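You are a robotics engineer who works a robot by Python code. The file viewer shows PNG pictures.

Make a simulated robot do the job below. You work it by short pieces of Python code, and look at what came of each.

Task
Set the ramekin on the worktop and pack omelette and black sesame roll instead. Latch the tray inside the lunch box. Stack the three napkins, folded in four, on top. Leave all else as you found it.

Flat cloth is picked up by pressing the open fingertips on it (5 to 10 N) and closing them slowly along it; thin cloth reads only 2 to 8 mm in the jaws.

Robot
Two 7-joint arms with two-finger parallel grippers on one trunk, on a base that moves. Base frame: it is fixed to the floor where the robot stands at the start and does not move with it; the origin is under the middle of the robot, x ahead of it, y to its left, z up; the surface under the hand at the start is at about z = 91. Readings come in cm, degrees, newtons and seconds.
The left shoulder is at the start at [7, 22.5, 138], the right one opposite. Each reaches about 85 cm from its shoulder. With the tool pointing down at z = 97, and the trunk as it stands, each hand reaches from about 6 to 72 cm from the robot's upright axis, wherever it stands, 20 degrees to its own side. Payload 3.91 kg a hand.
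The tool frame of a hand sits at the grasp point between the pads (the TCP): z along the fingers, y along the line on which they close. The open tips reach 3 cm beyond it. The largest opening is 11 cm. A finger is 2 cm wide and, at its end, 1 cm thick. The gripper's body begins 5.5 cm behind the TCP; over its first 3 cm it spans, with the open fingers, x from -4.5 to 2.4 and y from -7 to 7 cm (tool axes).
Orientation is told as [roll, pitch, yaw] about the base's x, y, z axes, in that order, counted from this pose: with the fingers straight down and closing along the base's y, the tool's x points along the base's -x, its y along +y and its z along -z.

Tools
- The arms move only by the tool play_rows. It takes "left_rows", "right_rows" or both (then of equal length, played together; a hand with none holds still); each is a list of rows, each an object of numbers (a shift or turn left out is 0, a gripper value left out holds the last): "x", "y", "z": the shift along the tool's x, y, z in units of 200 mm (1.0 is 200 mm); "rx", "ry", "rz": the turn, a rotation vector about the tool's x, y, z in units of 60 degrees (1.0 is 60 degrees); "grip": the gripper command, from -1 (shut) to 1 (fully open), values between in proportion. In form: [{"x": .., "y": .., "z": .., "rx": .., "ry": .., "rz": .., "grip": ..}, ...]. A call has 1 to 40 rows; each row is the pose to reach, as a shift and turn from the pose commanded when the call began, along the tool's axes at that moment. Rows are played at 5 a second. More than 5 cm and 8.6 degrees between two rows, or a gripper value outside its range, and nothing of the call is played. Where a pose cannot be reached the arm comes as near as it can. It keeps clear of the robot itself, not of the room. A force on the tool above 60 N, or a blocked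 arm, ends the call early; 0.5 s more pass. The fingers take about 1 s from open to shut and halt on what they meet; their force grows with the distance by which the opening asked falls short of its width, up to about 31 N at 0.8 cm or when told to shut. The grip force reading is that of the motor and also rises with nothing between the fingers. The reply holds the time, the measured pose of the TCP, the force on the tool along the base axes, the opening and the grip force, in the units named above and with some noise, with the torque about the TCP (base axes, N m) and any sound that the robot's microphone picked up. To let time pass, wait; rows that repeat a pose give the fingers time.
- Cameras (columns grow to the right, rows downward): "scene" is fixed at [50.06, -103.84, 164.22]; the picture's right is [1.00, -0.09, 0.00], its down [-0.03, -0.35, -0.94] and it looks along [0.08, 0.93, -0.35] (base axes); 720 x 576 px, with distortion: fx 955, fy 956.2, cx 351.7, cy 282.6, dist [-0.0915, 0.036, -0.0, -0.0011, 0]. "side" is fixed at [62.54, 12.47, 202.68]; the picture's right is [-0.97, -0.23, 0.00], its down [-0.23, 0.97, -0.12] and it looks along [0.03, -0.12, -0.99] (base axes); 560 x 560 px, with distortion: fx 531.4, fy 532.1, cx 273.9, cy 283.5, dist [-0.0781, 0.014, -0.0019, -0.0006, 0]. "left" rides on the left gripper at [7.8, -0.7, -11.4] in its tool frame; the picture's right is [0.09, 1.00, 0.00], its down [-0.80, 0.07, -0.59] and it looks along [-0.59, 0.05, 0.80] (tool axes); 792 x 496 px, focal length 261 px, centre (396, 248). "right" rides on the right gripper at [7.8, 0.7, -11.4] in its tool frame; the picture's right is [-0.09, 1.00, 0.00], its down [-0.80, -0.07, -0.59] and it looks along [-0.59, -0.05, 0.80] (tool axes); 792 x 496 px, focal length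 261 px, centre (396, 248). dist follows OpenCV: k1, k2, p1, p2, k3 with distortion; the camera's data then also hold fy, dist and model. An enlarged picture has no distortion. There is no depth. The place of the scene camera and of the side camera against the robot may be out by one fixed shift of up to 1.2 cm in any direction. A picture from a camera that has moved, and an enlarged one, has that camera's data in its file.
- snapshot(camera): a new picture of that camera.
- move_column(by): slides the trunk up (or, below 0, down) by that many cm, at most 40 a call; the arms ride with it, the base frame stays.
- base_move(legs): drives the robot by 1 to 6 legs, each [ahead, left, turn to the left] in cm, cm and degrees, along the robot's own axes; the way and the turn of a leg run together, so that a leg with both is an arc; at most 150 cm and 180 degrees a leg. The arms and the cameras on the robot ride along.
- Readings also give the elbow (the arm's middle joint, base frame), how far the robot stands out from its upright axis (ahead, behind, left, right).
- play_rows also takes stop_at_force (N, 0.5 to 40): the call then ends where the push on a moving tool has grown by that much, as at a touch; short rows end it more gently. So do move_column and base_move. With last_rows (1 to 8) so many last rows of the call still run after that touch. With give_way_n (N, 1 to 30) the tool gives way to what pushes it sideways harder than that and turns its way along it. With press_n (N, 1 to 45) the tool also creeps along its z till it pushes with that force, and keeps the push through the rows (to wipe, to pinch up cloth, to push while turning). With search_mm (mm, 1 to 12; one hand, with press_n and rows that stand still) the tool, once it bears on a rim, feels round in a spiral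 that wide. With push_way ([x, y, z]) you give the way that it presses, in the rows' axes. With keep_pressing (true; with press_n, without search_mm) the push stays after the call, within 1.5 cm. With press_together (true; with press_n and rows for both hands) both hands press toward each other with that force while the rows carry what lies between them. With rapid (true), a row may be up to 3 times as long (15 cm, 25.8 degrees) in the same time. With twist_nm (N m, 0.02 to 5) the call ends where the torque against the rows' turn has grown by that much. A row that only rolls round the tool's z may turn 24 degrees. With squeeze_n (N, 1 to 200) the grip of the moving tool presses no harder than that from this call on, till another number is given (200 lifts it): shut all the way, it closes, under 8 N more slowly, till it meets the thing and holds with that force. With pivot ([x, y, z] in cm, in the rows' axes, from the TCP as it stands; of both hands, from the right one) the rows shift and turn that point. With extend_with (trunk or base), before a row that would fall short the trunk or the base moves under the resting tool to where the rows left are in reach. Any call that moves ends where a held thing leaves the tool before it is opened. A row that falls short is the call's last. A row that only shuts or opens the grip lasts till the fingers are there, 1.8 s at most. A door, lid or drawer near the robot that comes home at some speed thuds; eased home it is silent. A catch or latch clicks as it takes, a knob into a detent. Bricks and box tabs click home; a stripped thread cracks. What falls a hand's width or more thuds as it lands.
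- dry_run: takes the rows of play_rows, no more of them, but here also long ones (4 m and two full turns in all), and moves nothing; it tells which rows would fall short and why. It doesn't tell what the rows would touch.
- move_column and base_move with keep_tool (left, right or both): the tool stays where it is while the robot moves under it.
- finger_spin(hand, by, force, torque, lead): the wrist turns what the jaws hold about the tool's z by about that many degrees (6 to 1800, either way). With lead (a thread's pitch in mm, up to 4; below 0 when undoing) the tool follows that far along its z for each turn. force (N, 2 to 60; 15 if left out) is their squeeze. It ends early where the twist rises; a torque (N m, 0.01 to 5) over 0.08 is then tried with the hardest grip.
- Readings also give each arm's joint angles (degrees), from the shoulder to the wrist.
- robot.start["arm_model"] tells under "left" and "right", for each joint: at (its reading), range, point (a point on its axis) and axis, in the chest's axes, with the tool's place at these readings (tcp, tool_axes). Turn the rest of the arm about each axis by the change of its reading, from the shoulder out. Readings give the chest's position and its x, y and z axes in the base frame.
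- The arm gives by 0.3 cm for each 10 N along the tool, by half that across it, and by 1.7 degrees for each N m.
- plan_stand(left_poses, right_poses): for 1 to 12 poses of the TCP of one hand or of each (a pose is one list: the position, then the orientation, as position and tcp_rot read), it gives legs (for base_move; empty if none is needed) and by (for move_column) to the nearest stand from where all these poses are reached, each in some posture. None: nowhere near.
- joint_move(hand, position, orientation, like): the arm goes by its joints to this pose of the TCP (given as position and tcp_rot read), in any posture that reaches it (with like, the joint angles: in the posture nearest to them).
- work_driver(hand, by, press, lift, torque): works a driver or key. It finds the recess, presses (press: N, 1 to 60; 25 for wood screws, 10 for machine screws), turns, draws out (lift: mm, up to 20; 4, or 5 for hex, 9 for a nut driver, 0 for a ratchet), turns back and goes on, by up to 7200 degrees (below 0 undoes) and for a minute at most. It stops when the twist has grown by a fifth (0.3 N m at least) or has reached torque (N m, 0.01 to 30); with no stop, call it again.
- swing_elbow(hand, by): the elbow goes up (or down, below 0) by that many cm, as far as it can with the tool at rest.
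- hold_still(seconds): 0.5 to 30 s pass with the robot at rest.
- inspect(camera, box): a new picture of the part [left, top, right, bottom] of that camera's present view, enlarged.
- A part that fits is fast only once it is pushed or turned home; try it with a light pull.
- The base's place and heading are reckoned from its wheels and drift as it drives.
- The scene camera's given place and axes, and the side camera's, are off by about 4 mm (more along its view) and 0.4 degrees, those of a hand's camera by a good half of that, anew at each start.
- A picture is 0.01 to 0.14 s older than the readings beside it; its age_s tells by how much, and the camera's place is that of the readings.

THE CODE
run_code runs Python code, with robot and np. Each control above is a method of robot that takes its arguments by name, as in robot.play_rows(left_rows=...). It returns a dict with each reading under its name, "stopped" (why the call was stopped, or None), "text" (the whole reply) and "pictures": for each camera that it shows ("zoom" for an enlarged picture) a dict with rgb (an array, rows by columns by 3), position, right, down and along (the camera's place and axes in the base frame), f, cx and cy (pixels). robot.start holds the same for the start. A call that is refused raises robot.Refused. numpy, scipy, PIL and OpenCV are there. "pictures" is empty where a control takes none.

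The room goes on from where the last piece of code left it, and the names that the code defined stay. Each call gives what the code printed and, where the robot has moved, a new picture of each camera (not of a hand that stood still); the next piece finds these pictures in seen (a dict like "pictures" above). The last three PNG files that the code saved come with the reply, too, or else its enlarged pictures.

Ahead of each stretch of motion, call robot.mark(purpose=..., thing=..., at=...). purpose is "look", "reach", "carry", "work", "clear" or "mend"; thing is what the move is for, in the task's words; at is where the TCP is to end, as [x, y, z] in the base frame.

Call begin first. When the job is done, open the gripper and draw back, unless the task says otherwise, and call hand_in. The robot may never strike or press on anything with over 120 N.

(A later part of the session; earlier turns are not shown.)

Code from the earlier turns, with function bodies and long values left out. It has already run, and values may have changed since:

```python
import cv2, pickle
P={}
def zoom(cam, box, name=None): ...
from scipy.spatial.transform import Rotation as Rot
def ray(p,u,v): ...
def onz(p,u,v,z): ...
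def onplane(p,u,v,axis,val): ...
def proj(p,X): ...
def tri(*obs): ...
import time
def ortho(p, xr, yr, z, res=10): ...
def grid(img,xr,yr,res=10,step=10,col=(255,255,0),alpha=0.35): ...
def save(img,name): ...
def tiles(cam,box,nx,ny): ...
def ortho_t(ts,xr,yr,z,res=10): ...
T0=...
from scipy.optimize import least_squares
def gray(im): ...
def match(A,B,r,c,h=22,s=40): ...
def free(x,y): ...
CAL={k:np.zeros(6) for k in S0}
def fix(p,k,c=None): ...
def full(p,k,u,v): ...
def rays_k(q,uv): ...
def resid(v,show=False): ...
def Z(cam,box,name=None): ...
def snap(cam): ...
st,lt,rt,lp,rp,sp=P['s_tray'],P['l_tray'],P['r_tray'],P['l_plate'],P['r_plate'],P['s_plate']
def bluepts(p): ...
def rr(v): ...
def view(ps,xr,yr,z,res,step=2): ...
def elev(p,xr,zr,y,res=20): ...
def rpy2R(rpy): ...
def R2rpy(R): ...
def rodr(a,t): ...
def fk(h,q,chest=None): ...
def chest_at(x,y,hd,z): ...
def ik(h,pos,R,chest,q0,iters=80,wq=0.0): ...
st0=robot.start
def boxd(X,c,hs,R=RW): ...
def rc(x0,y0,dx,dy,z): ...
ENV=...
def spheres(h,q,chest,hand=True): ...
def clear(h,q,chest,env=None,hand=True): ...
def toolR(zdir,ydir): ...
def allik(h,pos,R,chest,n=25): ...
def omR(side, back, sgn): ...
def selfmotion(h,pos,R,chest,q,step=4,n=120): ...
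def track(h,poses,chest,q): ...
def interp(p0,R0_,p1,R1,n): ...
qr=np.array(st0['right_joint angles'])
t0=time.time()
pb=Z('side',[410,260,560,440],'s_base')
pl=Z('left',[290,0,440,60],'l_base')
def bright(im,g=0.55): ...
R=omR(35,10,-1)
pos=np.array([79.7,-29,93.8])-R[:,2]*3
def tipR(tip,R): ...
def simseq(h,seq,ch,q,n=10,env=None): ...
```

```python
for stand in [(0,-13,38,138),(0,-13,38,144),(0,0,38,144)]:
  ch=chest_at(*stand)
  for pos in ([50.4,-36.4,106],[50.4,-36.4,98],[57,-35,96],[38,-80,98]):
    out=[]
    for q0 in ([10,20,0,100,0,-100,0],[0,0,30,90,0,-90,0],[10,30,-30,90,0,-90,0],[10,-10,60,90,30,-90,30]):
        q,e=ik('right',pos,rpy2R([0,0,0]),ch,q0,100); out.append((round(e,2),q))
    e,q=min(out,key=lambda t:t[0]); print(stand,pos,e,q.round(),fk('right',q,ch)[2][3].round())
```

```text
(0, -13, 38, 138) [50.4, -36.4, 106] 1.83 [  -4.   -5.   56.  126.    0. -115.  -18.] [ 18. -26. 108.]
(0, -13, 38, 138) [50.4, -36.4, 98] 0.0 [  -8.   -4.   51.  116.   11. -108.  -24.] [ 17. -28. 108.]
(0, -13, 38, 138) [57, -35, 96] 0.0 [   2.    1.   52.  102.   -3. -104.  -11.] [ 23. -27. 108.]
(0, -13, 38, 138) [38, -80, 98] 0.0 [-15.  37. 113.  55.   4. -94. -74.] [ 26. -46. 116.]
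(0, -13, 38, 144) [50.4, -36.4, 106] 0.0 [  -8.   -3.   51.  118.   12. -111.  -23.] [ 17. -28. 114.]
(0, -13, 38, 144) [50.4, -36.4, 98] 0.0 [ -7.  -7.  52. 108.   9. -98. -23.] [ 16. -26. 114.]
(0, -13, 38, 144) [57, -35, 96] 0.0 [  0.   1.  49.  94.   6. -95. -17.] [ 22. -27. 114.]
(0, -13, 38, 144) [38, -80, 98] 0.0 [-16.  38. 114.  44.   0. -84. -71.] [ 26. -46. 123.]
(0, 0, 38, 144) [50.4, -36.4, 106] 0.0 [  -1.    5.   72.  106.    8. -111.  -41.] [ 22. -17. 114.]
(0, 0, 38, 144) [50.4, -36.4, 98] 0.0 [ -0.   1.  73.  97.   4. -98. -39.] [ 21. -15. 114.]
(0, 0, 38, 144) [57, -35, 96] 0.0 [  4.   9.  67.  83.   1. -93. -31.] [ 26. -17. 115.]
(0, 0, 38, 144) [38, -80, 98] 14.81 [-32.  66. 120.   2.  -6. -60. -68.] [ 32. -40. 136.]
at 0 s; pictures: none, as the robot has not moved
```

```python
for stand in [(-0.5,-22,40,138),(-0.5,-22,45,136)]:
    ch=chest_at(*stand); print(stand, 'hand after drive', fk('right',qr,ch)[0], fk('left',st0['left_joint angles'],ch)[0])
    q=simseq('right',[('ram',([50.4,-36.4,98],rpy2R([0,0,20]))),('up',([50.4,-36.4,104],rpy2R([0,0,20]))),('dest',([38,-82,98],rpy2R([0,0,-20]))),('up',([39,-80,108],rpy2R([0,0,-20])))],ch,qr)
    Ro=omR(-33,10,-1); print(R2rpy(Ro))
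    pre=tipR([64,-31,103],Ro)
    qo,e=ik('right',*tipR([79.7,-29,93.8],Ro),ch,[48,31,62,31,-24,-89,-101]); print('om',qo.round(),e,clear('right',qo,ch))
    sm=selfmotion('right',*tipR([79.7,-29,93.8],Ro),ch,qo)
    for s in sm[::6]: print('     ',s.round(),clear('right',s,ch))
    qp,e=ik('right',*pre,ch,qo); print('pre',qp.round(),e)
    for t in np.linspace(0,1,9):
        qq=q+(qp-q)*t; p,TR,pts,_=fk('right',qq,ch); print('  ',p.round(),TR[:,2].round(1),clear('right',qq,ch))
    Rp=rodr([0,0,1],np.radians(-104.4))@Ro
    seq=[('over',tipR([79.7,-29,97],Ro)),('om',tipR([79.7,-29,93.8],Ro)),('back',tipR([68,-29,100],Ro)),
     ('tray',tipR([53,-38,99],Rp)),('tray',tipR([53,-38,92],Rp)),('up',tipR([57,-35,102],Rp)),('roll',tipR([72.5,-34,93.8],Rr if 'Rr' in dir() else rpy2R([0,-25,-20]))),('div',([52.3,-41.7,96],rpy2R([0,0,-7.6])))]
    simseq('right',seq,ch,qp)
```

```text
(-0.5, -22, 40, 138) hand after drive [ 47.08 -11.44 135.12] [ 20.82  16.38 145.48]
ram        [-40.  71.  23. 112. -79. -20. 120.] err 0.02 (12.3, 'top', 'body') elb [ 34. -59. 130.]
up         [-58.  76.  47. 119. -84. -12. 126.] err 0.01 (12.9, 'top', 'body') elb [ 35. -60. 134.]
dest       [-66.  38.  78.  56. -82. -18.  65.] err 1.76 (4.0, 'micro', 'j6') elb [ 17. -63. 128.]
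up         [-66.  26.  91.  80. -84. -24.  72.] err 5.42 (5.1, 'micro', 'box') elb [ 11. -62. 127.]
[-11.87 -32.44 103.23]
om [  45.   29.   65.   29.  -22.  -82. -100.] 0.015346019778333895 (1.9, 'shelf', 'j5')
      [ 51.  43.  49.   3. -41. -66. -81.] (1.2, 'shelf', 'j5')
      [ 46.  36.  59.  18. -38. -75. -85.] (2.0, 'shelf', 'j5')
      [ 45.  30.  65.  28. -25. -82. -98.] (2.0, 'shelf', 'j5')
      [  46.   26.   66.   32.   -8.  -84. -113.] (1.1, 'shelf', 'j5')
      [  49.   25.   65.   32.   10.  -84. -129.] (-0.1, 'shelf', 'j5')
      [  53.   27.   65.   27.   26.  -81. -145.] (-1.3, 'shelf', 'j5')
      [  58.   32.   68.   16.   39.  -74. -158.] (-2.5, 'shelf', 'j5')
pre [  34.   -4.   70.   98.    0. -115. -123.] 0.8848150907391827
   [ 39. -80. 105.] [ 0.2 -0.1 -1. ] (5.3, 'micro', 'box')
   [ 43. -80. 101.] [ 0.3 -0.2 -0.9] (2.8, 'micro', 'box')
   [ 47. -78.  98.] [ 0.3 -0.3 -0.9] (-0.1, 'micro', 'box')
   [ 50. -74.  95.] [ 0.3 -0.3 -0.9] (-1.8, 'micro', 'body')
   [ 53. -69.  93.] [ 0.3 -0.3 -0.9] (3.9, 'micro', 'body')
   [ 56. -61.  93.] [ 0.2 -0.2 -1. ] (5.1, 'top', 'body')
   [ 59. -52.  94.] [ 0.2  0.  -1. ] (7.4, 'top', 'body')
   [ 62. -42.  98.] [ 0.1  0.3 -1. ] (7.8, 'shelf', 'j6')
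   [ 64. -32. 105.] [ 0.1  0.5 -0.8] (4.7, 'shelf', 'body')
over       [  47.   23.   64.   41.    1.  -90. -119.] err 0.01 (-2.9, 'shelf', 'j6') elb [ 44. -32. 121.]
om         [  47.   25.   65.   33.   -0.  -84. -120.] err 0.01 (-1.5, 'shelf', 'j5') elb [ 44. -33. 121.]
back       [  36.    0.   69.   86.   -0. -109. -121.] err 0.0 (-1.4, 'shelf', 'j6') elb [ 35. -24. 114.]
tray       [-26.   6.  10. 129.  76. -71. -39.] err 1.02 (4.1, 'shelf', 'j6') elb [ 13. -45. 110.]
tray       [-26. -11.  21. 121.  42. -57. -21.] err 0.01 (6.4, 'top', 'body') elb [  7. -38. 111.]
up         [  9. -22.  31. 125.  84. -52. -86.] err 0.19 (7.4, 'top', 'body') elb [ 18. -23. 110.]
roll       [ 32.  -4.  47.  79.  63. -54. -52.] err 0.0 (4.4, 'shelf', 'j6') elb [ 32. -23. 113.]
div        [  65.   -6.   99.  103.   84.  -26. -140.] err 0.01 (5.2, 'shelf', 'j6') elb [ 39. -16. 125.]
(-0.5, -22, 45, 136) hand after drive [ 45.98  -7.34 133.12] [ 17.4   18.1  143.48]
ram        [ 17. 109. -58. 120. -47.  -2. 132.] err 0.02 (12.3, 'top', 'body') elb [ 40. -54. 144.]
up         [ 21. 118. -54. 126. -51.   5. 135.] err 0.01 (12.9, 'top', 'body') elb [ 37. -55. 148.]
dest       [  50.  123. -143.   73.   -3.   37.  128.] err 0.01 (3.8, 'micro', 'j6') elb [ 30. -60. 145.]
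up         [  30.  134. -124.   85.   -5.   42.  128.] err 0.0 (4.3, 'micro', 'box') elb [ 29. -57. 153.]
[-11.87 -32.44 103.23]
om [ 42.  29.  73.  39. -26. -89. -98.] 0.001956260282148355 (2.4, 'wall', 'body')
      [  57.   35.   70.   22.   53.  -78. -170.] (-2.7, 'shelf', 'j5')
      [  51.   30.   67.   33.   40.  -86. -157.] (-1.5, 'shelf', 'j5')
      [  47.   27.   67.   40.   24.  -90. -142.] (-0.4, 'shelf', 'j5')
      [  44.   26.   70.   43.    6.  -91. -127.] (0.8, 'shelf', 'j5')
      [  43.   27.   72.   42.  -11.  -91. -111.] (2.0, 'shelf', 'j5')
      [ 42.  30.  73.  38. -29. -89. -96.] (2.4, 'wall', 'body')
      [ 41.  35.  71.  30. -44. -85. -81.] (2.4, 'wall', 'body')
      [ 41.  42.  64.  19. -55. -76. -69.] (2.4, 'wall', 'body')
      [ 45.  49.  50.   7. -58. -64. -65.] (1.8, 'shelf', 'j5')
pre [  40.   -7.   84.  104.  -21. -115. -112.] 3.4004490693740492
   [ 39. -80. 108.] [-0. -0. -1.] (4.3, 'micro', 'box')
   [ 62. -61.  99.] [ 0.3  0.1 -1. ] (8.4, 'micro', 'body')
   [ 75. -34. 101.] [ 0.5  0.4 -0.7] (2.4, 'shelf', 'j6')
   [ 80. -13. 115.] [ 0.7  0.5 -0.4] (-3.3, 'shelf', 'body')
   [ 81.  -7. 133.] [ 0.9  0.5 -0.1] (4.0, 'shelf', 'body')
   [ 82. -14. 143.] [ 1.   0.3 -0.1] (11.5, 'wall', 'body')
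   [ 83. -26. 138.] [ 0.9  0.1 -0.4] (9.7, 'wall', 'body')
   [ 77. -33. 122.] [ 0.7  0.2 -0.7] (1.7, 'shelf', 'body')
   [ 63. -31. 103.] [ 0.2  0.5 -0.8] (6.6, 'shelf', 'body')
over       [  44.   25.   72.   48.  -16.  -96. -106.] err 0.01 (-2.2, 'shelf', 'j6') elb [ 44. -30. 118.]
om         [  43.   27.   72.   42.  -15.  -91. -108.] err 0.01 (-0.4, 'shelf', 'j6') elb [ 44. -31. 118.]
back       [  41.    3.   82.   89.  -21. -115. -108.] err 0.0 (-1.2, 'shelf', 'j6') elb [ 37. -21. 114.]
tray       [-10. -18.  31. 133.  78. -63. -72.] err 0.41 (4.5, 'shelf', 'j6') elb [ 12. -29. 107.]
tray       [-21. -23.  34. 126.  40. -57. -33.] err 0.02 (6.4, 'top', 'body') elb [  7. -31. 109.]
up         [ 14. -23.  41. 129.  84. -52. -94.] err 0.55 (7.4, 'top', 'body') elb [ 19. -20. 109.]
roll       [ 38.  -4.  57.  84.  68. -51. -66.] err 0.01 (4.3, 'shelf', 'j6') elb [ 34. -19. 113.]
div        [  70.    2.  103.  107.   84.  -22. -147.] err 0.02 (5.1, 'shelf', 'j6') elb [ 42. -15. 126.]
at 0 s; pictures: none, as the robot has not moved
```

```python
def sweep(ps,xr,yr,zs,res=10,win=1.0,ref=0):
    # plane sweep; returns height map and score on the x,y grid
    best=None
    k=int(win*res)|1
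    for z in zs:
        ims=[]; ms=[]
        for p in ps:
            im=ortho(p,xr,yr,z,res).astype(np.float32); ms.append(im.sum(2)>0)
            m=cv2.blur(im,(k,k)); ims.append(im-m)
        sc=0; n=0
        for i in range(len(ps)):
            for j in range(i+1,len(ps)):
                a,b=ims[i],ims[j]
                c=cv2.blur((a*b).sum(2),(k,k))/np.sqrt(cv2.blur((a*a).sum(2),(k,k))*cv2.blur((b*b).sum(2),(k,k))+50)
                sc=sc+c*(ms[i]&ms[j]); n+=1
        sc=sc/n
        if best is None: best=sc.copy(); H=np.full(sc.shape,z,np.float32)
        else: u=sc>best; best[u]=sc[u]; H[u]=z
    return H,best
xr=(64,86); yr=(-40,-18)
H,Sc=sweep([rp,lp],xr,yr,np.arange(92,99.5,0.1),20,1.2)
np.set_printoptions(linewidth=220)
print('    ',' '.join(f'{y:4d}' for y in range(-21,-39,-1)))
for x in range(84,65,-1):
    print(f'{x:4d}',' '.join((f'{H[int((86-x)*20),int((-18-y)*20)]:4.1f}' if Sc[int((86-x)*20),int((-18-y)*20)]>0.55 else '   .') for y in range(-21,-39,-1)))
# plate rim
rimr=[(137,270),(200,168),(320,133),(450,172),(530,290),(505,375),(160,355)]
riml=[(349,215),(470,118),(560,140),(640,190),(680,232),(365,275)]
rims=[(315,300),(250,445),(130,481),(270,185),(190,132)]
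def rr(v):
    return [np.hypot(*(onz(p,u,w,v[2])[:2]-v[:2]))-v[3] for p,L in ((rp,rimr),(lp,riml),(sp,rims)) for u,w in L]
s=least_squares(rr,[75,-30,94,9]); print('plate',s.x,np.abs(s.fun).max())
print('cookie', tri((rp,686,386),(P['c_far'],304,522)), 'bowl near rim', onz(rp,660,340,96))
```

```text
-21  -22  -23  -24  -25  -26  -27  -28  -29  -30  -31  -32  -33  -34  -35  -36  -37  -38
  84    .    .    .    .    .    .    .    .    .    .    . 94.3    .    . 94.6 94.4    . 93.5
  83    . 94.2    .    .    .    .    .    .    .    . 95.3 95.1 95.5    . 95.5    . 94.2 93.7
  82    .    .    .    .    .    .    .    .    . 95.7 95.6 95.6 95.6 95.4 96.0    . 94.4    .
  81    .    .    .    .    .    .    .    .    . 95.8 95.9 95.9 95.8 96.0    .    . 94.4 94.2
  80    .    .    .    .    .    .    .    . 96.9 97.1 97.2 95.8 95.8 95.9 95.7 95.4 94.5 94.3
  79    .    .    .    .    .    .    . 98.0 95.7 95.7 95.8 95.7 95.8 95.8 95.7 95.6 94.9    .
  78    .    .    .    .    .    . 95.4 95.8 95.9 96.1 95.6 95.5 95.5 95.5 95.6    . 95.3    .
  77    .    .    .    .    . 95.3 95.5 95.4 95.4 95.3 95.4 96.3 95.7 96.2    . 96.1 99.4    .
  76    .    .    .    . 95.8 95.4 95.6 95.5 96.1    .    .    .    . 96.3 96.4 96.4 99.4 99.2
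  75    .    .    .    .    .    .    .    .    .    .    .    . 96.5 96.5 96.5 96.5    . 99.4
  74    .    . 95.4    .    .    . 96.8 96.7 96.6 96.4    .    . 96.5 96.8 96.8 96.6    .    .
  73    . 95.1    .    .    . 96.8 96.9 96.8 96.6 96.4 95.7 96.5 96.6 96.8 96.8    .    . 94.3
  72 94.2 94.1    . 96.6 96.8 96.8 96.8 96.9 96.6 95.7 95.7 96.7 96.8 96.8 96.7    .    . 94.3
  71 94.1 94.1    . 96.6 96.8 96.7    .    .    . 94.2 95.4 96.6 96.7 96.8    .    . 94.2 94.3
  70 94.1 94.1 94.3 96.5 96.7 96.7 96.3    . 94.0 94.2 93.7 96.6 96.6 96.7    .    . 94.3 94.2
  69 92.6 94.2 94.1 94.1    .    . 94.4 94.3 92.0 93.3 93.8 95.8 96.4 96.5    .    .    . 92.8
  68 93.7 92.0 94.1 94.1 94.1 94.1 93.6 93.1 92.7 92.4 92.5 93.8 95.9 96.3    .    .    . 92.8
  67 92.6 92.7 92.6 94.2 94.2 94.2 94.1 94.3 94.2 94.1 94.2 94.2 94.3 94.2 92.8 92.3 92.7 92.4
  66 92.0 92.0 92.0 92.0 94.8 94.3 93.9 93.7 93.4 94.2 94.2 94.2 93.8    . 93.9 92.9 93.6 92.6
plate [ 75.6  -29.58  94.4    9.42] 0.2513707434309449
cookie (array([ 80.77, -12.95,  96.17]), array([0., 0.])) bowl near rim [ 77.89 -14.23  96.  ]
at 0 s; pictures: none, as the robot has not moved
```

```python
SH={'shelf':ENV['shelf']}
for stand in [(-0.5,-12,35,130),(-0.5,-12,45,138),(-0.5,-5,35,128)]:
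    ch=chest_at(*stand); print(stand)
    Ro=omR(45,8,1); Rl=omR(45,16,1)
    G=tipR([79.7,-29,94.2],Ro); L=tipR([79,-29,98.3],Rl)
    qo,e=ik('right',*G,ch,[48,31,-30,40,0,-89,90]); print('om',qo.round(),e)
    sm=selfmotion('right',*G,ch,qo,n=200)
    for s in sm[::10]:
        ql,e=ik('right',*L,ch,s)
        print('     ',s.round(),fk('right',s,ch)[2][3].round(),clear('right',s,ch,SH),clear('right',ql,ch,SH))
```

```text
(-0.5, -12, 35, 130)
om [ 46.  35. -30.  45.  12. -96. 104.] 0.0009649524013113362
      [ 66.  16. -17.   3.  63. -65.  54.] [ 45. -17. 120.] (5.0, 'shelf', 'j6') (2.0, 'shelf', 'j6')
      [ 54.  24. -32.  25.  56. -85.  63.] [ 44. -22. 115.] (4.9, 'shelf', 'j6') (1.7, 'shelf', 'j6')
      [ 48.  32. -34.  41.  32. -94.  86.] [ 43. -27. 114.] (4.7, 'shelf', 'j6') (1.1, 'shelf', 'j6')
      [ 45.  35. -29.  46.   3. -96. 111.] [ 43. -29. 114.] (4.6, 'shelf', 'j6') (0.9, 'shelf', 'j6')
      [ 49.  36. -26.  42. -27. -95. 137.] [ 44. -29. 115.] (2.3, 'shelf', 'j5') (1.1, 'shelf', 'j6')
      [ 59.  35. -34.  29. -52. -88. 160.] [ 46. -27. 119.] (-0.1, 'shelf', 'j5') (-2.2, 'shelf', 'j5')
(-0.5, -12, 45, 138)
om [ 31.  39. -17.  42.  14. -87. 105.] 0.015670008248125845
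      [ 55.  26.  -2.   5.  58. -56.  59.] [ 46. -16. 124.] (4.7, 'shelf', 'j5') (0.7, 'shelf', 'j5')
      [ 41.  31. -15.  26.  50. -76.  71.] [ 44. -20. 120.] (4.8, 'shelf', 'j6') (1.5, 'shelf', 'j6')
      [ 33.  38. -18.  40.  26. -86.  95.] [ 43. -25. 119.] (4.6, 'shelf', 'j6') (1.0, 'shelf', 'j6')
      [ 31.  41. -16.  43.  -4. -88. 121.] [ 44. -27. 120.] (3.5, 'shelf', 'j5') (1.0, 'shelf', 'j6')
      [ 37.  44. -21.  37. -32. -84. 147.] [ 45. -27. 122.] (0.6, 'shelf', 'j5') (-0.6, 'shelf', 'fore')
      [ 50.  44. -38.  24. -52. -74. 168.] [ 47. -24. 125.] (-1.1, 'shelf', 'j5') (-2.4, 'shelf', 'fore')
(-0.5, -5, 35, 128)
om [ 38.  42. -21.  54.  10. -96. 100.] 0.008072002791973863
      [ 71.  21.  27.   4.  77. -23.  24.] [ 47. -13. 121.] (1.4, 'shelf', 'j5') (-1.5, 'shelf', 'j5')
      [ 62.  21.   3.  15.  77. -50.  29.] [ 45. -14. 117.] (4.7, 'shelf', 'j5') (-0.6, 'shelf', 'j5')
      [ 53.  27. -20.  26.  71. -76.  40.] [ 44. -17. 113.] (5.3, 'shelf', 'j6') (2.1, 'shelf', 'j6')
      [ 45.  36. -29.  42.  52. -91.  62.] [ 43. -23. 112.] (4.9, 'shelf', 'j6') (1.5, 'shelf', 'j6')
      [ 39.  41. -25.  51.  25. -95.  87.] [ 42. -26. 111.] (4.7, 'shelf', 'j6') (1.0, 'shelf', 'j6')
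      [ 38.  43. -19.  54.  -5. -96. 112.] [ 42. -27. 112.] (4.6, 'shelf', 'j6') (0.9, 'shelf', 'j6')
      [ 43.  43. -17.  49. -35. -94. 138.] [ 43. -26. 113.] (2.2, 'shelf', 'j5') (1.1, 'shelf', 'j6')
      [ 54.  43. -27.  37. -60. -88. 162.] [ 45. -25. 116.] (-0.1, 'shelf', 'j5') (-2.3, 'shelf', 'j5')
at 0 s; pictures: none, as the robot has not moved
```

```python
STATE=dict(robot.start); D=np.zeros(3)   # odometry -> world: x,y,yaw(deg)
def DR(): return rodr([0,0,1],np.radians(D[2]))
def o2w(p): return DR()@np.array(p,float)+[D[0],D[1],0]
def w2o(p): return DR().T@(np.array(p,float)-[D[0],D[1],0])
def upd(r):
    for k,v in r.items():
        if k not in ('pictures','text'): STATE[k]=v
    return r
def cur(h): return o2w(STATE[h+'_position']), DR()@rpy2R(STATE[h+'_tcp_rot'])
def chest(): return o2w(STATE['chest position']), DR()@np.array(STATE['chest axes']).T
def qof(h): return np.array(STATE[h+'_joint angles'],float)
def world(p,cam):
    q=fix(p,cam); q['cam']=cam; q['raw']={k:p[k] for k in p if k!='rgb'}
    if cam in ('left','right'):
        q['position']=o2w(q['position'])
        for k in ('right','down','along'): q[k]=DR()@q[k]
    return q
def rew(p):
    r=dict(p['raw']); r['rgb']=p['rgb']; return world(r,p['cam'])
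def Z(cam,box,name=None):
    W_,H_={'left':(792,496),'right':(792,496),'side':(560,560),'scene':(720,576)}[cam]
    b=[int(np.clip(round(box[0]),0,W_-20)),int(np.clip(round(box[1]),0,H_-20)),int(np.clip(round(box[2]),20,W_)),int(np.clip(round(box[3]),20,H_))]
    p=world(zoom(cam,b),cam)
    if name: P[name]=p
    return p
def snap(cam): return world(robot.snapshot(camera=cam)['pictures'][cam],cam)
def Zat(cam,X,rad,name=None):
    p=snap(cam); X=np.array(X,float)
    pts=[X+np.array([a,b,c])*rad for a in(-1,1) for b in(-1,1) for c in (-.2,.2)]
    uv=proj(p,pts); return Z(cam,[*uv.min(0),*uv.max(0)],name)
def status():
    for h in ('left','right'):
        p,R=cur(h); print(h,'pos',p,'rpy',R2rpy(R).round(1),'w',STATE[h+'_width'],'ff',STATE[h+'_finger_force'],'F',STATE[h+'_force'],'q',np.round(qof(h)).astype(int).tolist(),'elb',o2w(STATE[h+'_elbow']).round())
    print('base',STATE['robot x, y, heading'],'chest z',STATE['chest position'][2],'t',STATE['time'],'stopped',STATE.get('stopped'))
GRIP={'left':1.0,'right':1.0}
def g_of(w): return float(np.clip(w/5.5-1,-1,1))
def dense(start,wps,g0):
    # wps: dicts p,R,(w width cm),(v cm per row),(r blend cm)
    K=[dict(p=np.array(start[0],float),R=start[1],g=g0)]
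    for w in wps:
        K.append(dict(p=np.array(w.get('p',K[-1]['p']),float),R=w.get('R',K[-1]['R']),g=g_of(w['w']) if 'w' in w else K[-1]['g'],v=w.get('v',4.0),r=w.get('r',4.0),a=w.get('a',7.5)))
    def mix(a,b,t):
        rv=Rot.from_matrix(b[1]@a[1].T).as_rotvec()
        return (a[0]+(b[0]-a[0])*t, Rot.from_rotvec(rv*t).as_matrix()@a[1], a[2]+(b[2]-a[2])*t)
    T=[(k['p'],k['R'],k['g']) for k in K]
    L=[max(np.linalg.norm(T[i+1][0]-T[i][0]),np.degrees(Rot.from_matrix(T[i+1][1]@T[i][1].T).magnitude())*0.3,1e-3) for i in range(len(T)-1)]
    out=[(T[0],K[1]['v'],K[1]['a'])]
    for i in range(len(T)-1):
        t0=0 if i==0 else min(K[i]['r']/L[i],0.5); t1=1 if i==len(T)-2 else 1-min(K[i+1]['r']/L[i],0.5)
        for t in np.linspace(t0,t1,max(2,int(L[i]*(t1-t0)*4)+2))[1:]: out.append((mix(T[i],T[i+1],t),K[i+1]['v'],K[i+1]['a']))
        if i<len(T)-2 and K[i+1]['r']>0:
            A=mix(T[i],T[i+1],t1); Bq=mix(T[i+1],T[i+2],min(K[i+1]['r']/L[i+1],0.5))
            for t in np.linspace(0,1,21)[1:]:
                out.append((mix(mix(A,T[i+1],t),mix(T[i+1],Bq,t),t),K[i+1]['v']*(1-t)+K[i+2]['v']*t,K[i+1]['a']*(1-t)+K[i+2]['a']*t))
    return out,mix
def timing(dn,acc=1.3):
    ds=np.array([max(np.linalg.norm(b[0][0]-a[0][0]),np.degrees(Rot.from_matrix(b[0][1]@a[0][1].T).magnitude())*b[1]/b[2],1e-4) for a,b in zip(dn[:-1],dn[1:])])
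    v=np.array([d[1] for d in dn],float); v[0]=min(v[0],0.4); v[-1]=min(v[-1],0.25)
    for i in range(len(ds)): v[i+1]=min(v[i+1],np.sqrt(v[i]**2+2*acc*ds[i]))
    for i in range(len(ds)-1,-1,-1): v[i]=min(v[i],np.sqrt(v[i+1]**2+2*acc*ds[i]))
    return np.r_[0,np.cumsum(ds/((v[1:]+v[:-1])/2))]
def plan(h,wps,n=None,acc=1.3,start=None):
    dn,mix=dense(start or cur(h),wps,GRIP[h]); t=timing(dn,acc)
    n=n or max(2,int(np.ceil(t[-1]))); out=[]
    for tt in np.linspace(0,t[-1],n+1)[1:]:
        i=min(np.searchsorted(t,tt,'right')-1,len(t)-2); out.append(mix(dn[i][0],dn[i+1][0],min(1,(tt-t[i])/(t[i+1]-t[i]))))
    return out
def torows(start,poses):
    p0,R_=start; rows=[]
    for p,R,g in poses:
        d=R_.T@(p-p0)/20; rv=np.degrees(Rot.from_matrix(R_.T@R).as_rotvec())/60
        rows.append(dict(x=float(d[0]),y=float(d[1]),z=float(d[2]),rx=float(rv[0]),ry=float(rv[1]),rz=float(rv[2]),grip=float(np.clip(g,-1,1))))
    return rows
LAST={}
def play(PL,**kw):
    n=len(next(iter(PL.values()))); st_={h:cur(h) for h in PL}; i=0
    k=int(np.ceil(n/40)); size=int(np.ceil(n/k))
    while i<n:
        r=upd(robot.play_rows(**{h+'_rows':torows(st_[h],PL[h][i:i+size]) for h in PL},**kw)); LAST['r']=r
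        for h in PL: e=PL[h][min(i+size,n)-1]; GRIP[h]=e[2]; st_[h]=(e[0],e[1])
        extra=[l for l in r['text'].split('\n') if not any(l.startswith(s) for s in ('time','left_','right_','trunk tr','robot x','stands','chest'))]
        if extra: print('|'.join(extra))
        if r['stopped']: print('STOPPED',r['stopped']); break
        i+=size
    return r
def both(W,acc=1.3):
    n=max(len(plan(h,W[h],acc=acc)) for h in W); return {h:plan(h,W[h],n,acc) for h in W}
def go(h,wps,acc=1.3,**kw): return play({h:plan(h,wps,acc=acc)},**kw)
def dry(PL):
    PL={h:(v if len(v)<=40 else [v[int(i)] for i in np.linspace(0,len(v)-1,40)]) for h,v in PL.items()}
    print('dry:',robot.dry_run(**{h+'_rows':torows(cur(h),PL[h]) for h in PL})['text'])
def sim(h,poses,env=None,every=0):
    ch=chest(); q=qof(h); off=cur(h)[0]-fk(h,q,ch)[0]; worst=(99,); em=0
    for i,(p,R,g) in enumerate(poses):
        q,e=ik(h,p-off,R,ch,q,30); c=clear(h,q,(ch[0]+off,ch[1]),env); worst=min(worst,c+(i,)); em=max(em,e)
        if every and i%every==0: print(i,p.round(1),q.round(),round(e,1),c)
    print('sim',h,len(poses),'rows; end q',q.round(),'maxerr',round(em,2),'clear',worst); return q
def setgrip(h,w,n=1,**kw):
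    p,R=cur(h); return play({h:[(p,R,g_of(w))]*n},**kw)
def mark(purpose,thing,at): robot.mark(purpose=purpose,thing=thing,at=[round(float(a),1) for a in w2o(at)])
# granite maps
MX=(24,92); MY=(-100,90)
MAPS={k:gray(ortho_t([fix(t,k) for t in T0[k]],MX,MY,91,10)) for k in ('side','left','right')}
def granite_matches(p,thr=0.72,s=35):
    im=ortho(p,MX,MY,91,10); g=gray(im); valid=cv2.erode((im.sum(2)>0).astype(np.uint8),np.ones((51,51)))
    out=[]
    for x in np.arange(31,88,2.5):
        for y in np.arange(-92,80,2.5):
            if not free(max(x,33),y) or (y<-74 and x>45): continue
            r=int(round((MX[1]-x)*10)); c=int(round((MY[1]-y)*10))
            if not valid[r,c]: continue
            ms=[m for m in (match(g,M,r,c,22,s) for M in MAPS.values()) if m and m[2]>thr]
            if ms:
                m=max(ms,key=lambda m:m[2]); out.append([x,y,MX[1]-m[0]/10,MY[1]-m[1]/10])
    return np.array(out)
# fingertips in the hand cameras
ims=[]
for h in ('left','right'):
    p,R=cur(h)
    for sg,box in ((-1,[240,170,340,270]),(1,[460,170,560,270])):
        z=Z(h,box); im=bright(z['rgb']).copy()
        c=proj(z,[p+R@[a,sg*b,zz] for a,b,zz in [(1,5.5,-2),(1,5.5,3),(-1,5.5,3),(-1,5.5,-2),(-1,5.5,3),(1,5.5,3),(1,6.5,3),(1,6.5,0)]])
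        cv2.polylines(im,[np.round(c).astype(np.int32)],False,(255,255,0),1); ims.append(im)
save(np.vstack([np.hstack(ims[:2]),np.hstack(ims[2:])]),'o1.png')
```

```text
at 0 s; pictures: o1.png
```

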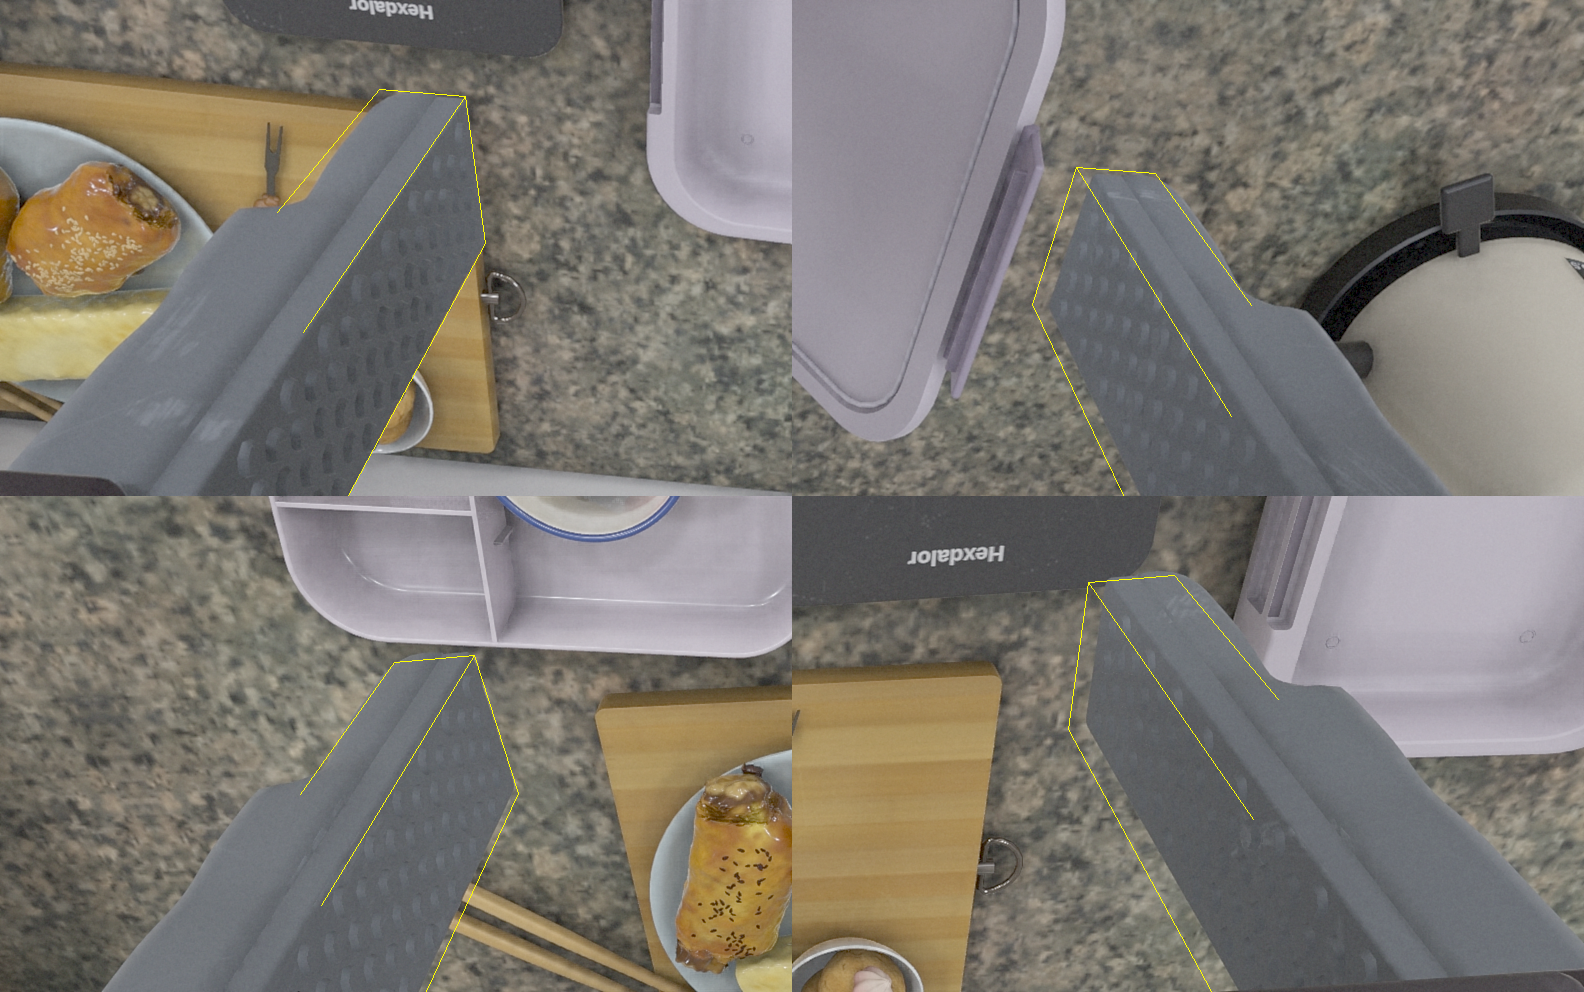

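```python
CAL['left'][0]-=0.09; CAL['right'][0]-=0.11
def drive(x,y,hd,**kw):
    bx,by,bh=STATE['robot x, y, heading']; b=o2w([bx,by,0]); bh+=D[2]
    d=rodr([0,0,1],-np.radians(bh))@np.array([x-b[0],y-b[1],0]); th=np.radians(hd-bh)
    leg=rodr([0,0,1],-th/2)@d/np.sinc(th/2/np.pi)
    r=upd(robot.base_move(legs=[[float(leg[0]),float(leg[1]),float(hd-bh)]],**kw)); LAST['r']=r
    print('drive',leg,r['stopped'],r['text'].split('\n')[0],'|',r['text'].split('\n')[-1]); return r
mark('reach','ramekin',[50.4,-36.4,97.8])
r=drive(-0.5,-12,38); print(r['text']); status()
```

```text
drive [ -4.48 -11.48   0.  ] None time: 2.3 | chest axes: [[0.7997, 0.6004, -0.0039], [-0.6004, 0.7997, 0.0], [0.0032, 0.0023, 1.0]]
time: 2.3
left_position: [23.38, 25.67, 145.11]
left_tcp_rot: [0.0, 0.1, 36.9]
left_force: [-1.0, 1.3, -0.4]
left_wrist_torque: [-0.14, -0.12, -0.04]
left_width: 11.0
left_finger_force: 0.0
left_joint angles: [168.1, 17.2, -136.6, 95.2, -83.9, 69.2, 138.6]
left_elbow: [-7.0, 20.7, 166.1]
right_position: [47.99, -3.57, 134.67]
right_tcp_rot: [0.0, 0.1, 36.9]
right_force: [-0.1, -0.5, -0.3]
right_wrist_torque: [-0.05, -0.05, 0.07]
right_width: 11.0
right_finger_force: 0.1
right_joint angles: [-24.1, 143.5, 46.9, 106.5, -81.7, 47.3, 143.4]
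right_elbow: [37.8, -32.2, 160.2]
trunk travel left (down, up): [-87.5, 6.5]
robot x, y, heading: [-0.4, -12.01, 37.1]
stands out: [49.0, 26.0, 38.0, 47.0]
chest position: [-0.05, -11.6, 137.95]
chest axes: [[0.7997, 0.6004, -0.0039], [-0.6004, 0.7997, 0.0], [0.0032, 0.0023, 1.0]]
left pos [ 23.38  25.67 145.11] rpy [ 0.   0.1 36.9] w 11.0 ff 0.0 F [-1.0, 1.3, -0.4] q [168, 17, -137, 95, -84, 69, 139] elb [ -7.  21. 166.]
right pos [ 47.99  -3.57 134.67] rpy [ 0.   0.1 36.9] w 11.0 ff 0.1 F [-0.1, -0.5, -0.3] q [-24, 144, 47, 106, -82, 47, 143] elb [ 38. -32. 160.]
base [-0.4, -12.01, 37.1] chest z 137.95 t 2.3 stopped None
at 2 s; pictures: scene, right, left, side
```

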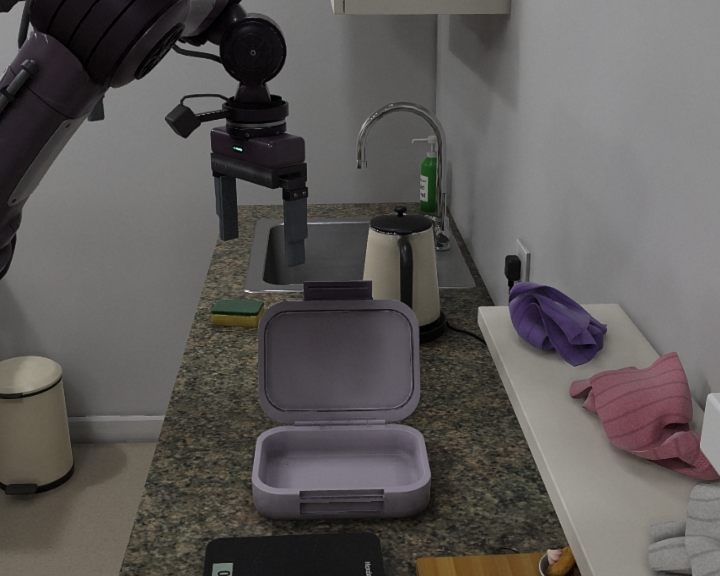

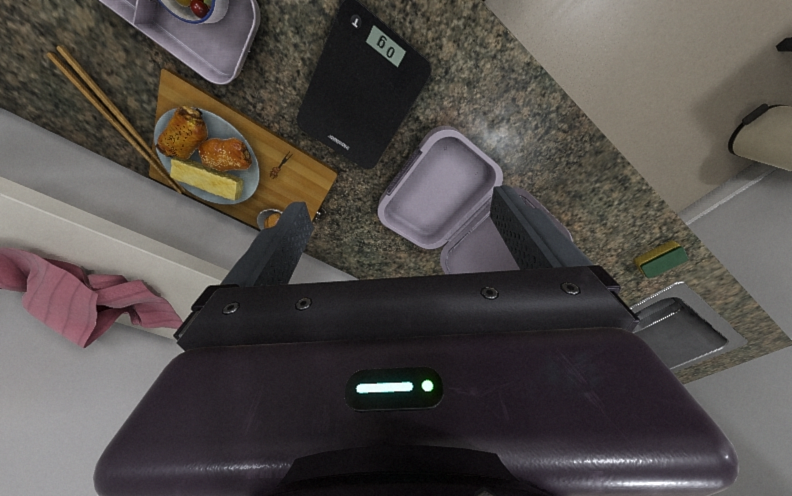

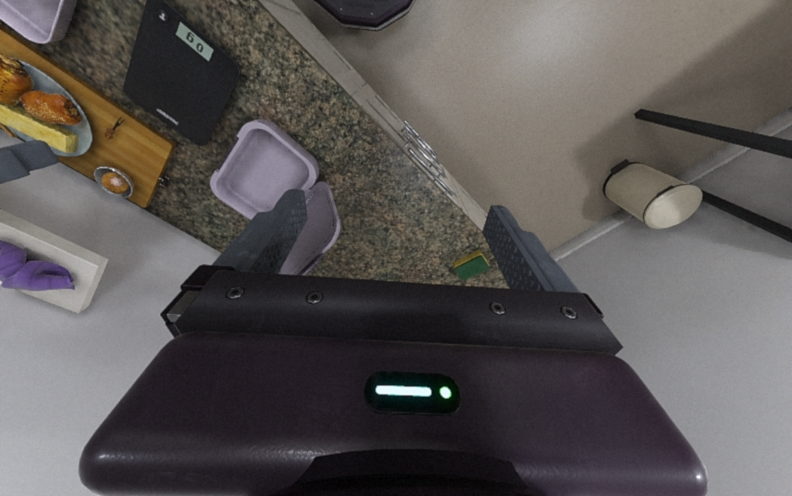

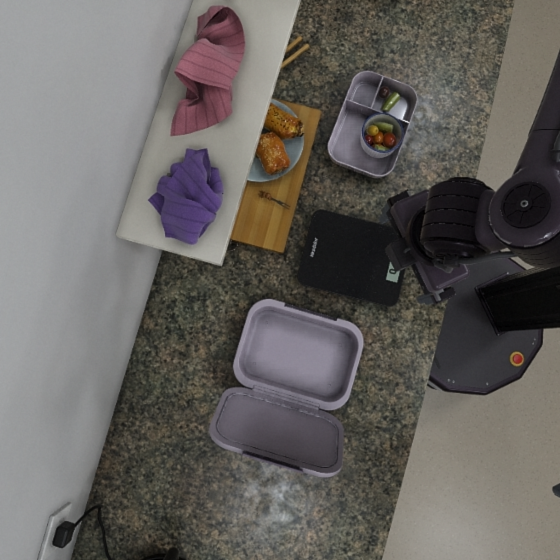

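```python
def rigid(M):
    A=M[:,:2]; Bm=M[:,2:4]; ok=np.linalg.norm((Bm-A)-np.median(Bm-A,0),axis=1)<1.5
    for thr in (0.6,0.3,0.2,0.15):
        a=A[ok].mean(0); b=Bm[ok].mean(0); Hh=(A[ok]-a).T@(Bm[ok]-b)
        th=np.arctan2(Hh[0,1]-Hh[1,0],Hh[0,0]+Hh[1,1]); R2=rodr([0,0,1],th)[:2,:2]; t=b-R2@a
        e=np.linalg.norm(A@R2.T+t-Bm,axis=1); 
        if (e<thr).sum()>=5: ok=e<thr
    sc=np.sqrt(((Bm[ok]-Bm[ok].mean(0))**2).sum()/((A[ok]-A[ok].mean(0))**2).sum())
    return th,t,ok,e,sc,a,b-a
def localize(cams=('right',),apply=True,boxes=([0,0,420,300],[372,0,792,300]),s=35):
    Ms=[]
    for c in cams:
        m=[granite_matches(Z(c,b),s=s) for b in boxes]; m=[x for x in m if len(x)]
        if not m: print(c,'no match'); continue
        m=np.vstack(m); Ms.append(m)
        if len(m)>5:
            th,t,ok,e,sc,a,d=rigid(m); print(c,len(m),ok.sum(),'rot',round(np.degrees(th),2),'shift',d,'at',a.round(),'rms',e[ok].mean().round(3),'scale',sc.round(4))
    th,t,ok,e,sc,a,d=rigid(np.vstack(Ms))
    if apply:
        R2=rodr([0,0,1],th)[:2,:2]; D[:2]=R2@D[:2]+t; D[2]+=np.degrees(th); print('D',D)
    save(np.zeros((4,4,3),np.uint8),'o0.png')
localize(('right','left')); localize(('right','left'),False)
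rp2=Z('right',[130,85,300,240],'r_plate2'); lp2=Z('left',[0,40,170,215],'l_plate2')
H,Sc=sweep([rp,rp2],(64,86),(-40,-18),np.arange(92,99.5,0.1),20,1.2)
save(view([rp2,lp2],(62,88),(-42,-8),95.7,22),'o2.png')
```

```text
right 243 196 rot 0.39 shift [-0.12  0.71] at [61. 19.] rms 0.044 scale 1.0013
left 358 265 rot 0.4 shift [-0.35  0.57] at [51. 36.] rms 0.03 scale 1.0009
D [-0.04  0.22  0.43]
right 245 197 rot -0.04 shift [0.06 0.03] at [61. 20.] rms 0.043 scale 1.0014
left 359 272 rot -0.03 shift [-0.04 -0.03] at [51. 37.] rms 0.031 scale 1.001
at 2 s; pictures: o2.png
```

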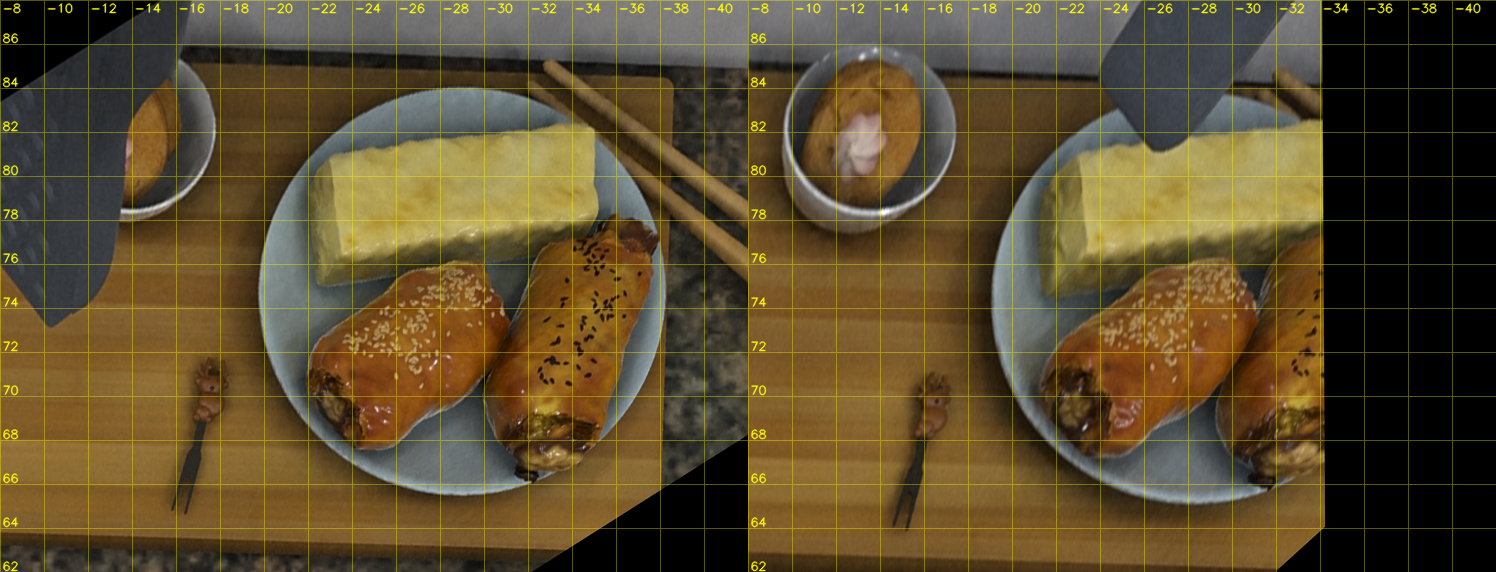

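```python
Rr0=rpy2R([0,0,15])
pl=plan('right',[dict(p=[50.43,-36.4,106],R=Rr0,r=6),dict(p=[50.43,-36.4,97.9],v=1.8)])
dry({'right':pl}); sim('right',pl)
mark('reach','ramekin',[50.43,-36.4,97.9])
play({'right':pl}); status()
```

```text
dry: every row is in reach
sim right 17 rows; end q [ 24. 107. -68. 113. -45.  -0. 121.] maxerr 0.02 clear (12.2, 'top', 'body', 16)
right joints allow a turn about the tool's z of: [50.0, -320.0]
left pos [ 23.13  25.86 145.16] rpy [ 0.1  0.1 37.3] w 11.0 ff 0.1 F [-1.2, 0.4, -1.2] q [168, 17, -137, 95, -84, 69, 138] elb [ -7.  21. 166.]
right pos [ 50.34 -36.46  97.98] rpy [ 0.2  0.1 14.9] w 11.0 ff 0.0 F [1.6, -0.9, -0.4] q [13, 109, -60, 113, -41, 1, 124] elb [ 36. -49. 146.]
base [-0.4, -12.02, 37.1] chest z 137.96 t 6.9 stopped None
at 7 s; pictures: scene, right, side
```

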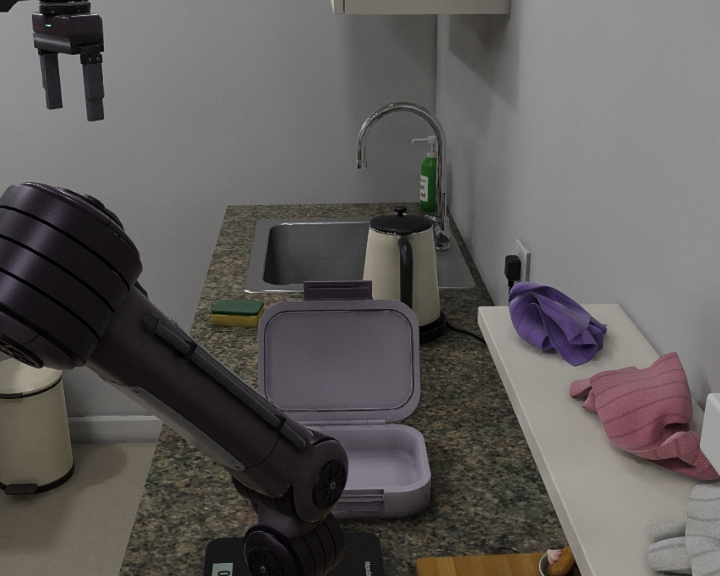

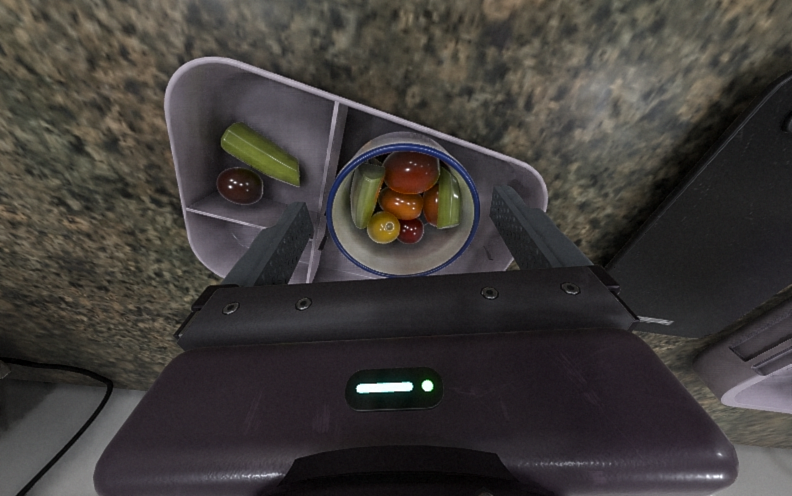

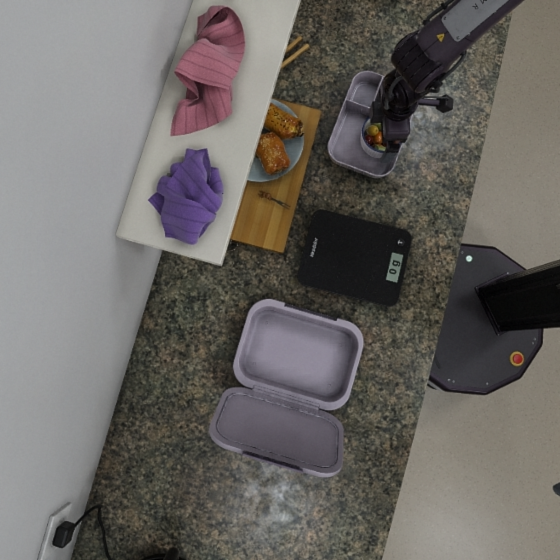

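```python
z=Z('right',[300,120,510,290]); B=[(z,bluepts(z)[::5])]
def rr(v,zz=96.2):
    d=rays_k(z,B[0][1]); X=z['position']+d*((v[2]-z['position'][2])/d[:,2:3]); return np.hypot(X[:,0]-v[0],X[:,1]-v[1])-4.28
s=least_squares(rr,[50,-36,96.2],loss='soft_l1',f_scale=0.1); print('rim',s.x)
rt2=Z('right',[150,40,570,300],'r_tray2')
print('divider near',onz(snap('right'),336,100,94.58))
mark('carry','ramekin',[37.5,-79,97.9])
setgrip('right',0,squeeze_n=20); status()
p,R=cur('right')
dest=np.array([37.5,-79,p[2]-0.25]); Rd=rpy2R([0,0,-15])
pl=plan('right',[dict(p=p+[0,0,7],v=1.5,r=2.5),dict(p=dest+[0,0,6],R=Rd,v=3,r=4),dict(p=dest+[0,0,0.8],v=1.5)],acc=0.6)
dry({'right':pl}); sim('right',pl)
```

```text
rim [ 50.47 -36.22  96.23]
divider near [ 45.08 -40.6   94.58]
right joints allow a turn about the tool's z of: [50.0, -320.0]
left pos [ 23.16  25.86 145.16] rpy [ 0.1  0.1 37.3] w 11.0 ff 0.0 F [-1.2, 0.5, -1.2] q [168, 17, -137, 95, -84, 69, 138] elb [ -7.  21. 166.]
right pos [ 50.33 -36.49  98.  ] rpy [ 0.3  0.  15. ] w 8.83 ff 18.0 F [2.6, -0.8, -0.1] q [13, 109, -60, 113, -41, 1, 124] elb [ 36. -49. 146.]
base [-0.4, -12.02, 37.1] chest z 137.96 t 8.2 stopped None
dry: every row is in reach
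sim right 24 rows; end q [  61.  113. -147.   56.   -9.   45.  117.] maxerr 0.01 clear (5.1, 'micro', 'box', 17)
at 8 s; pictures: scene, right, side, 076_zoom.png, 077_zoom.png
```

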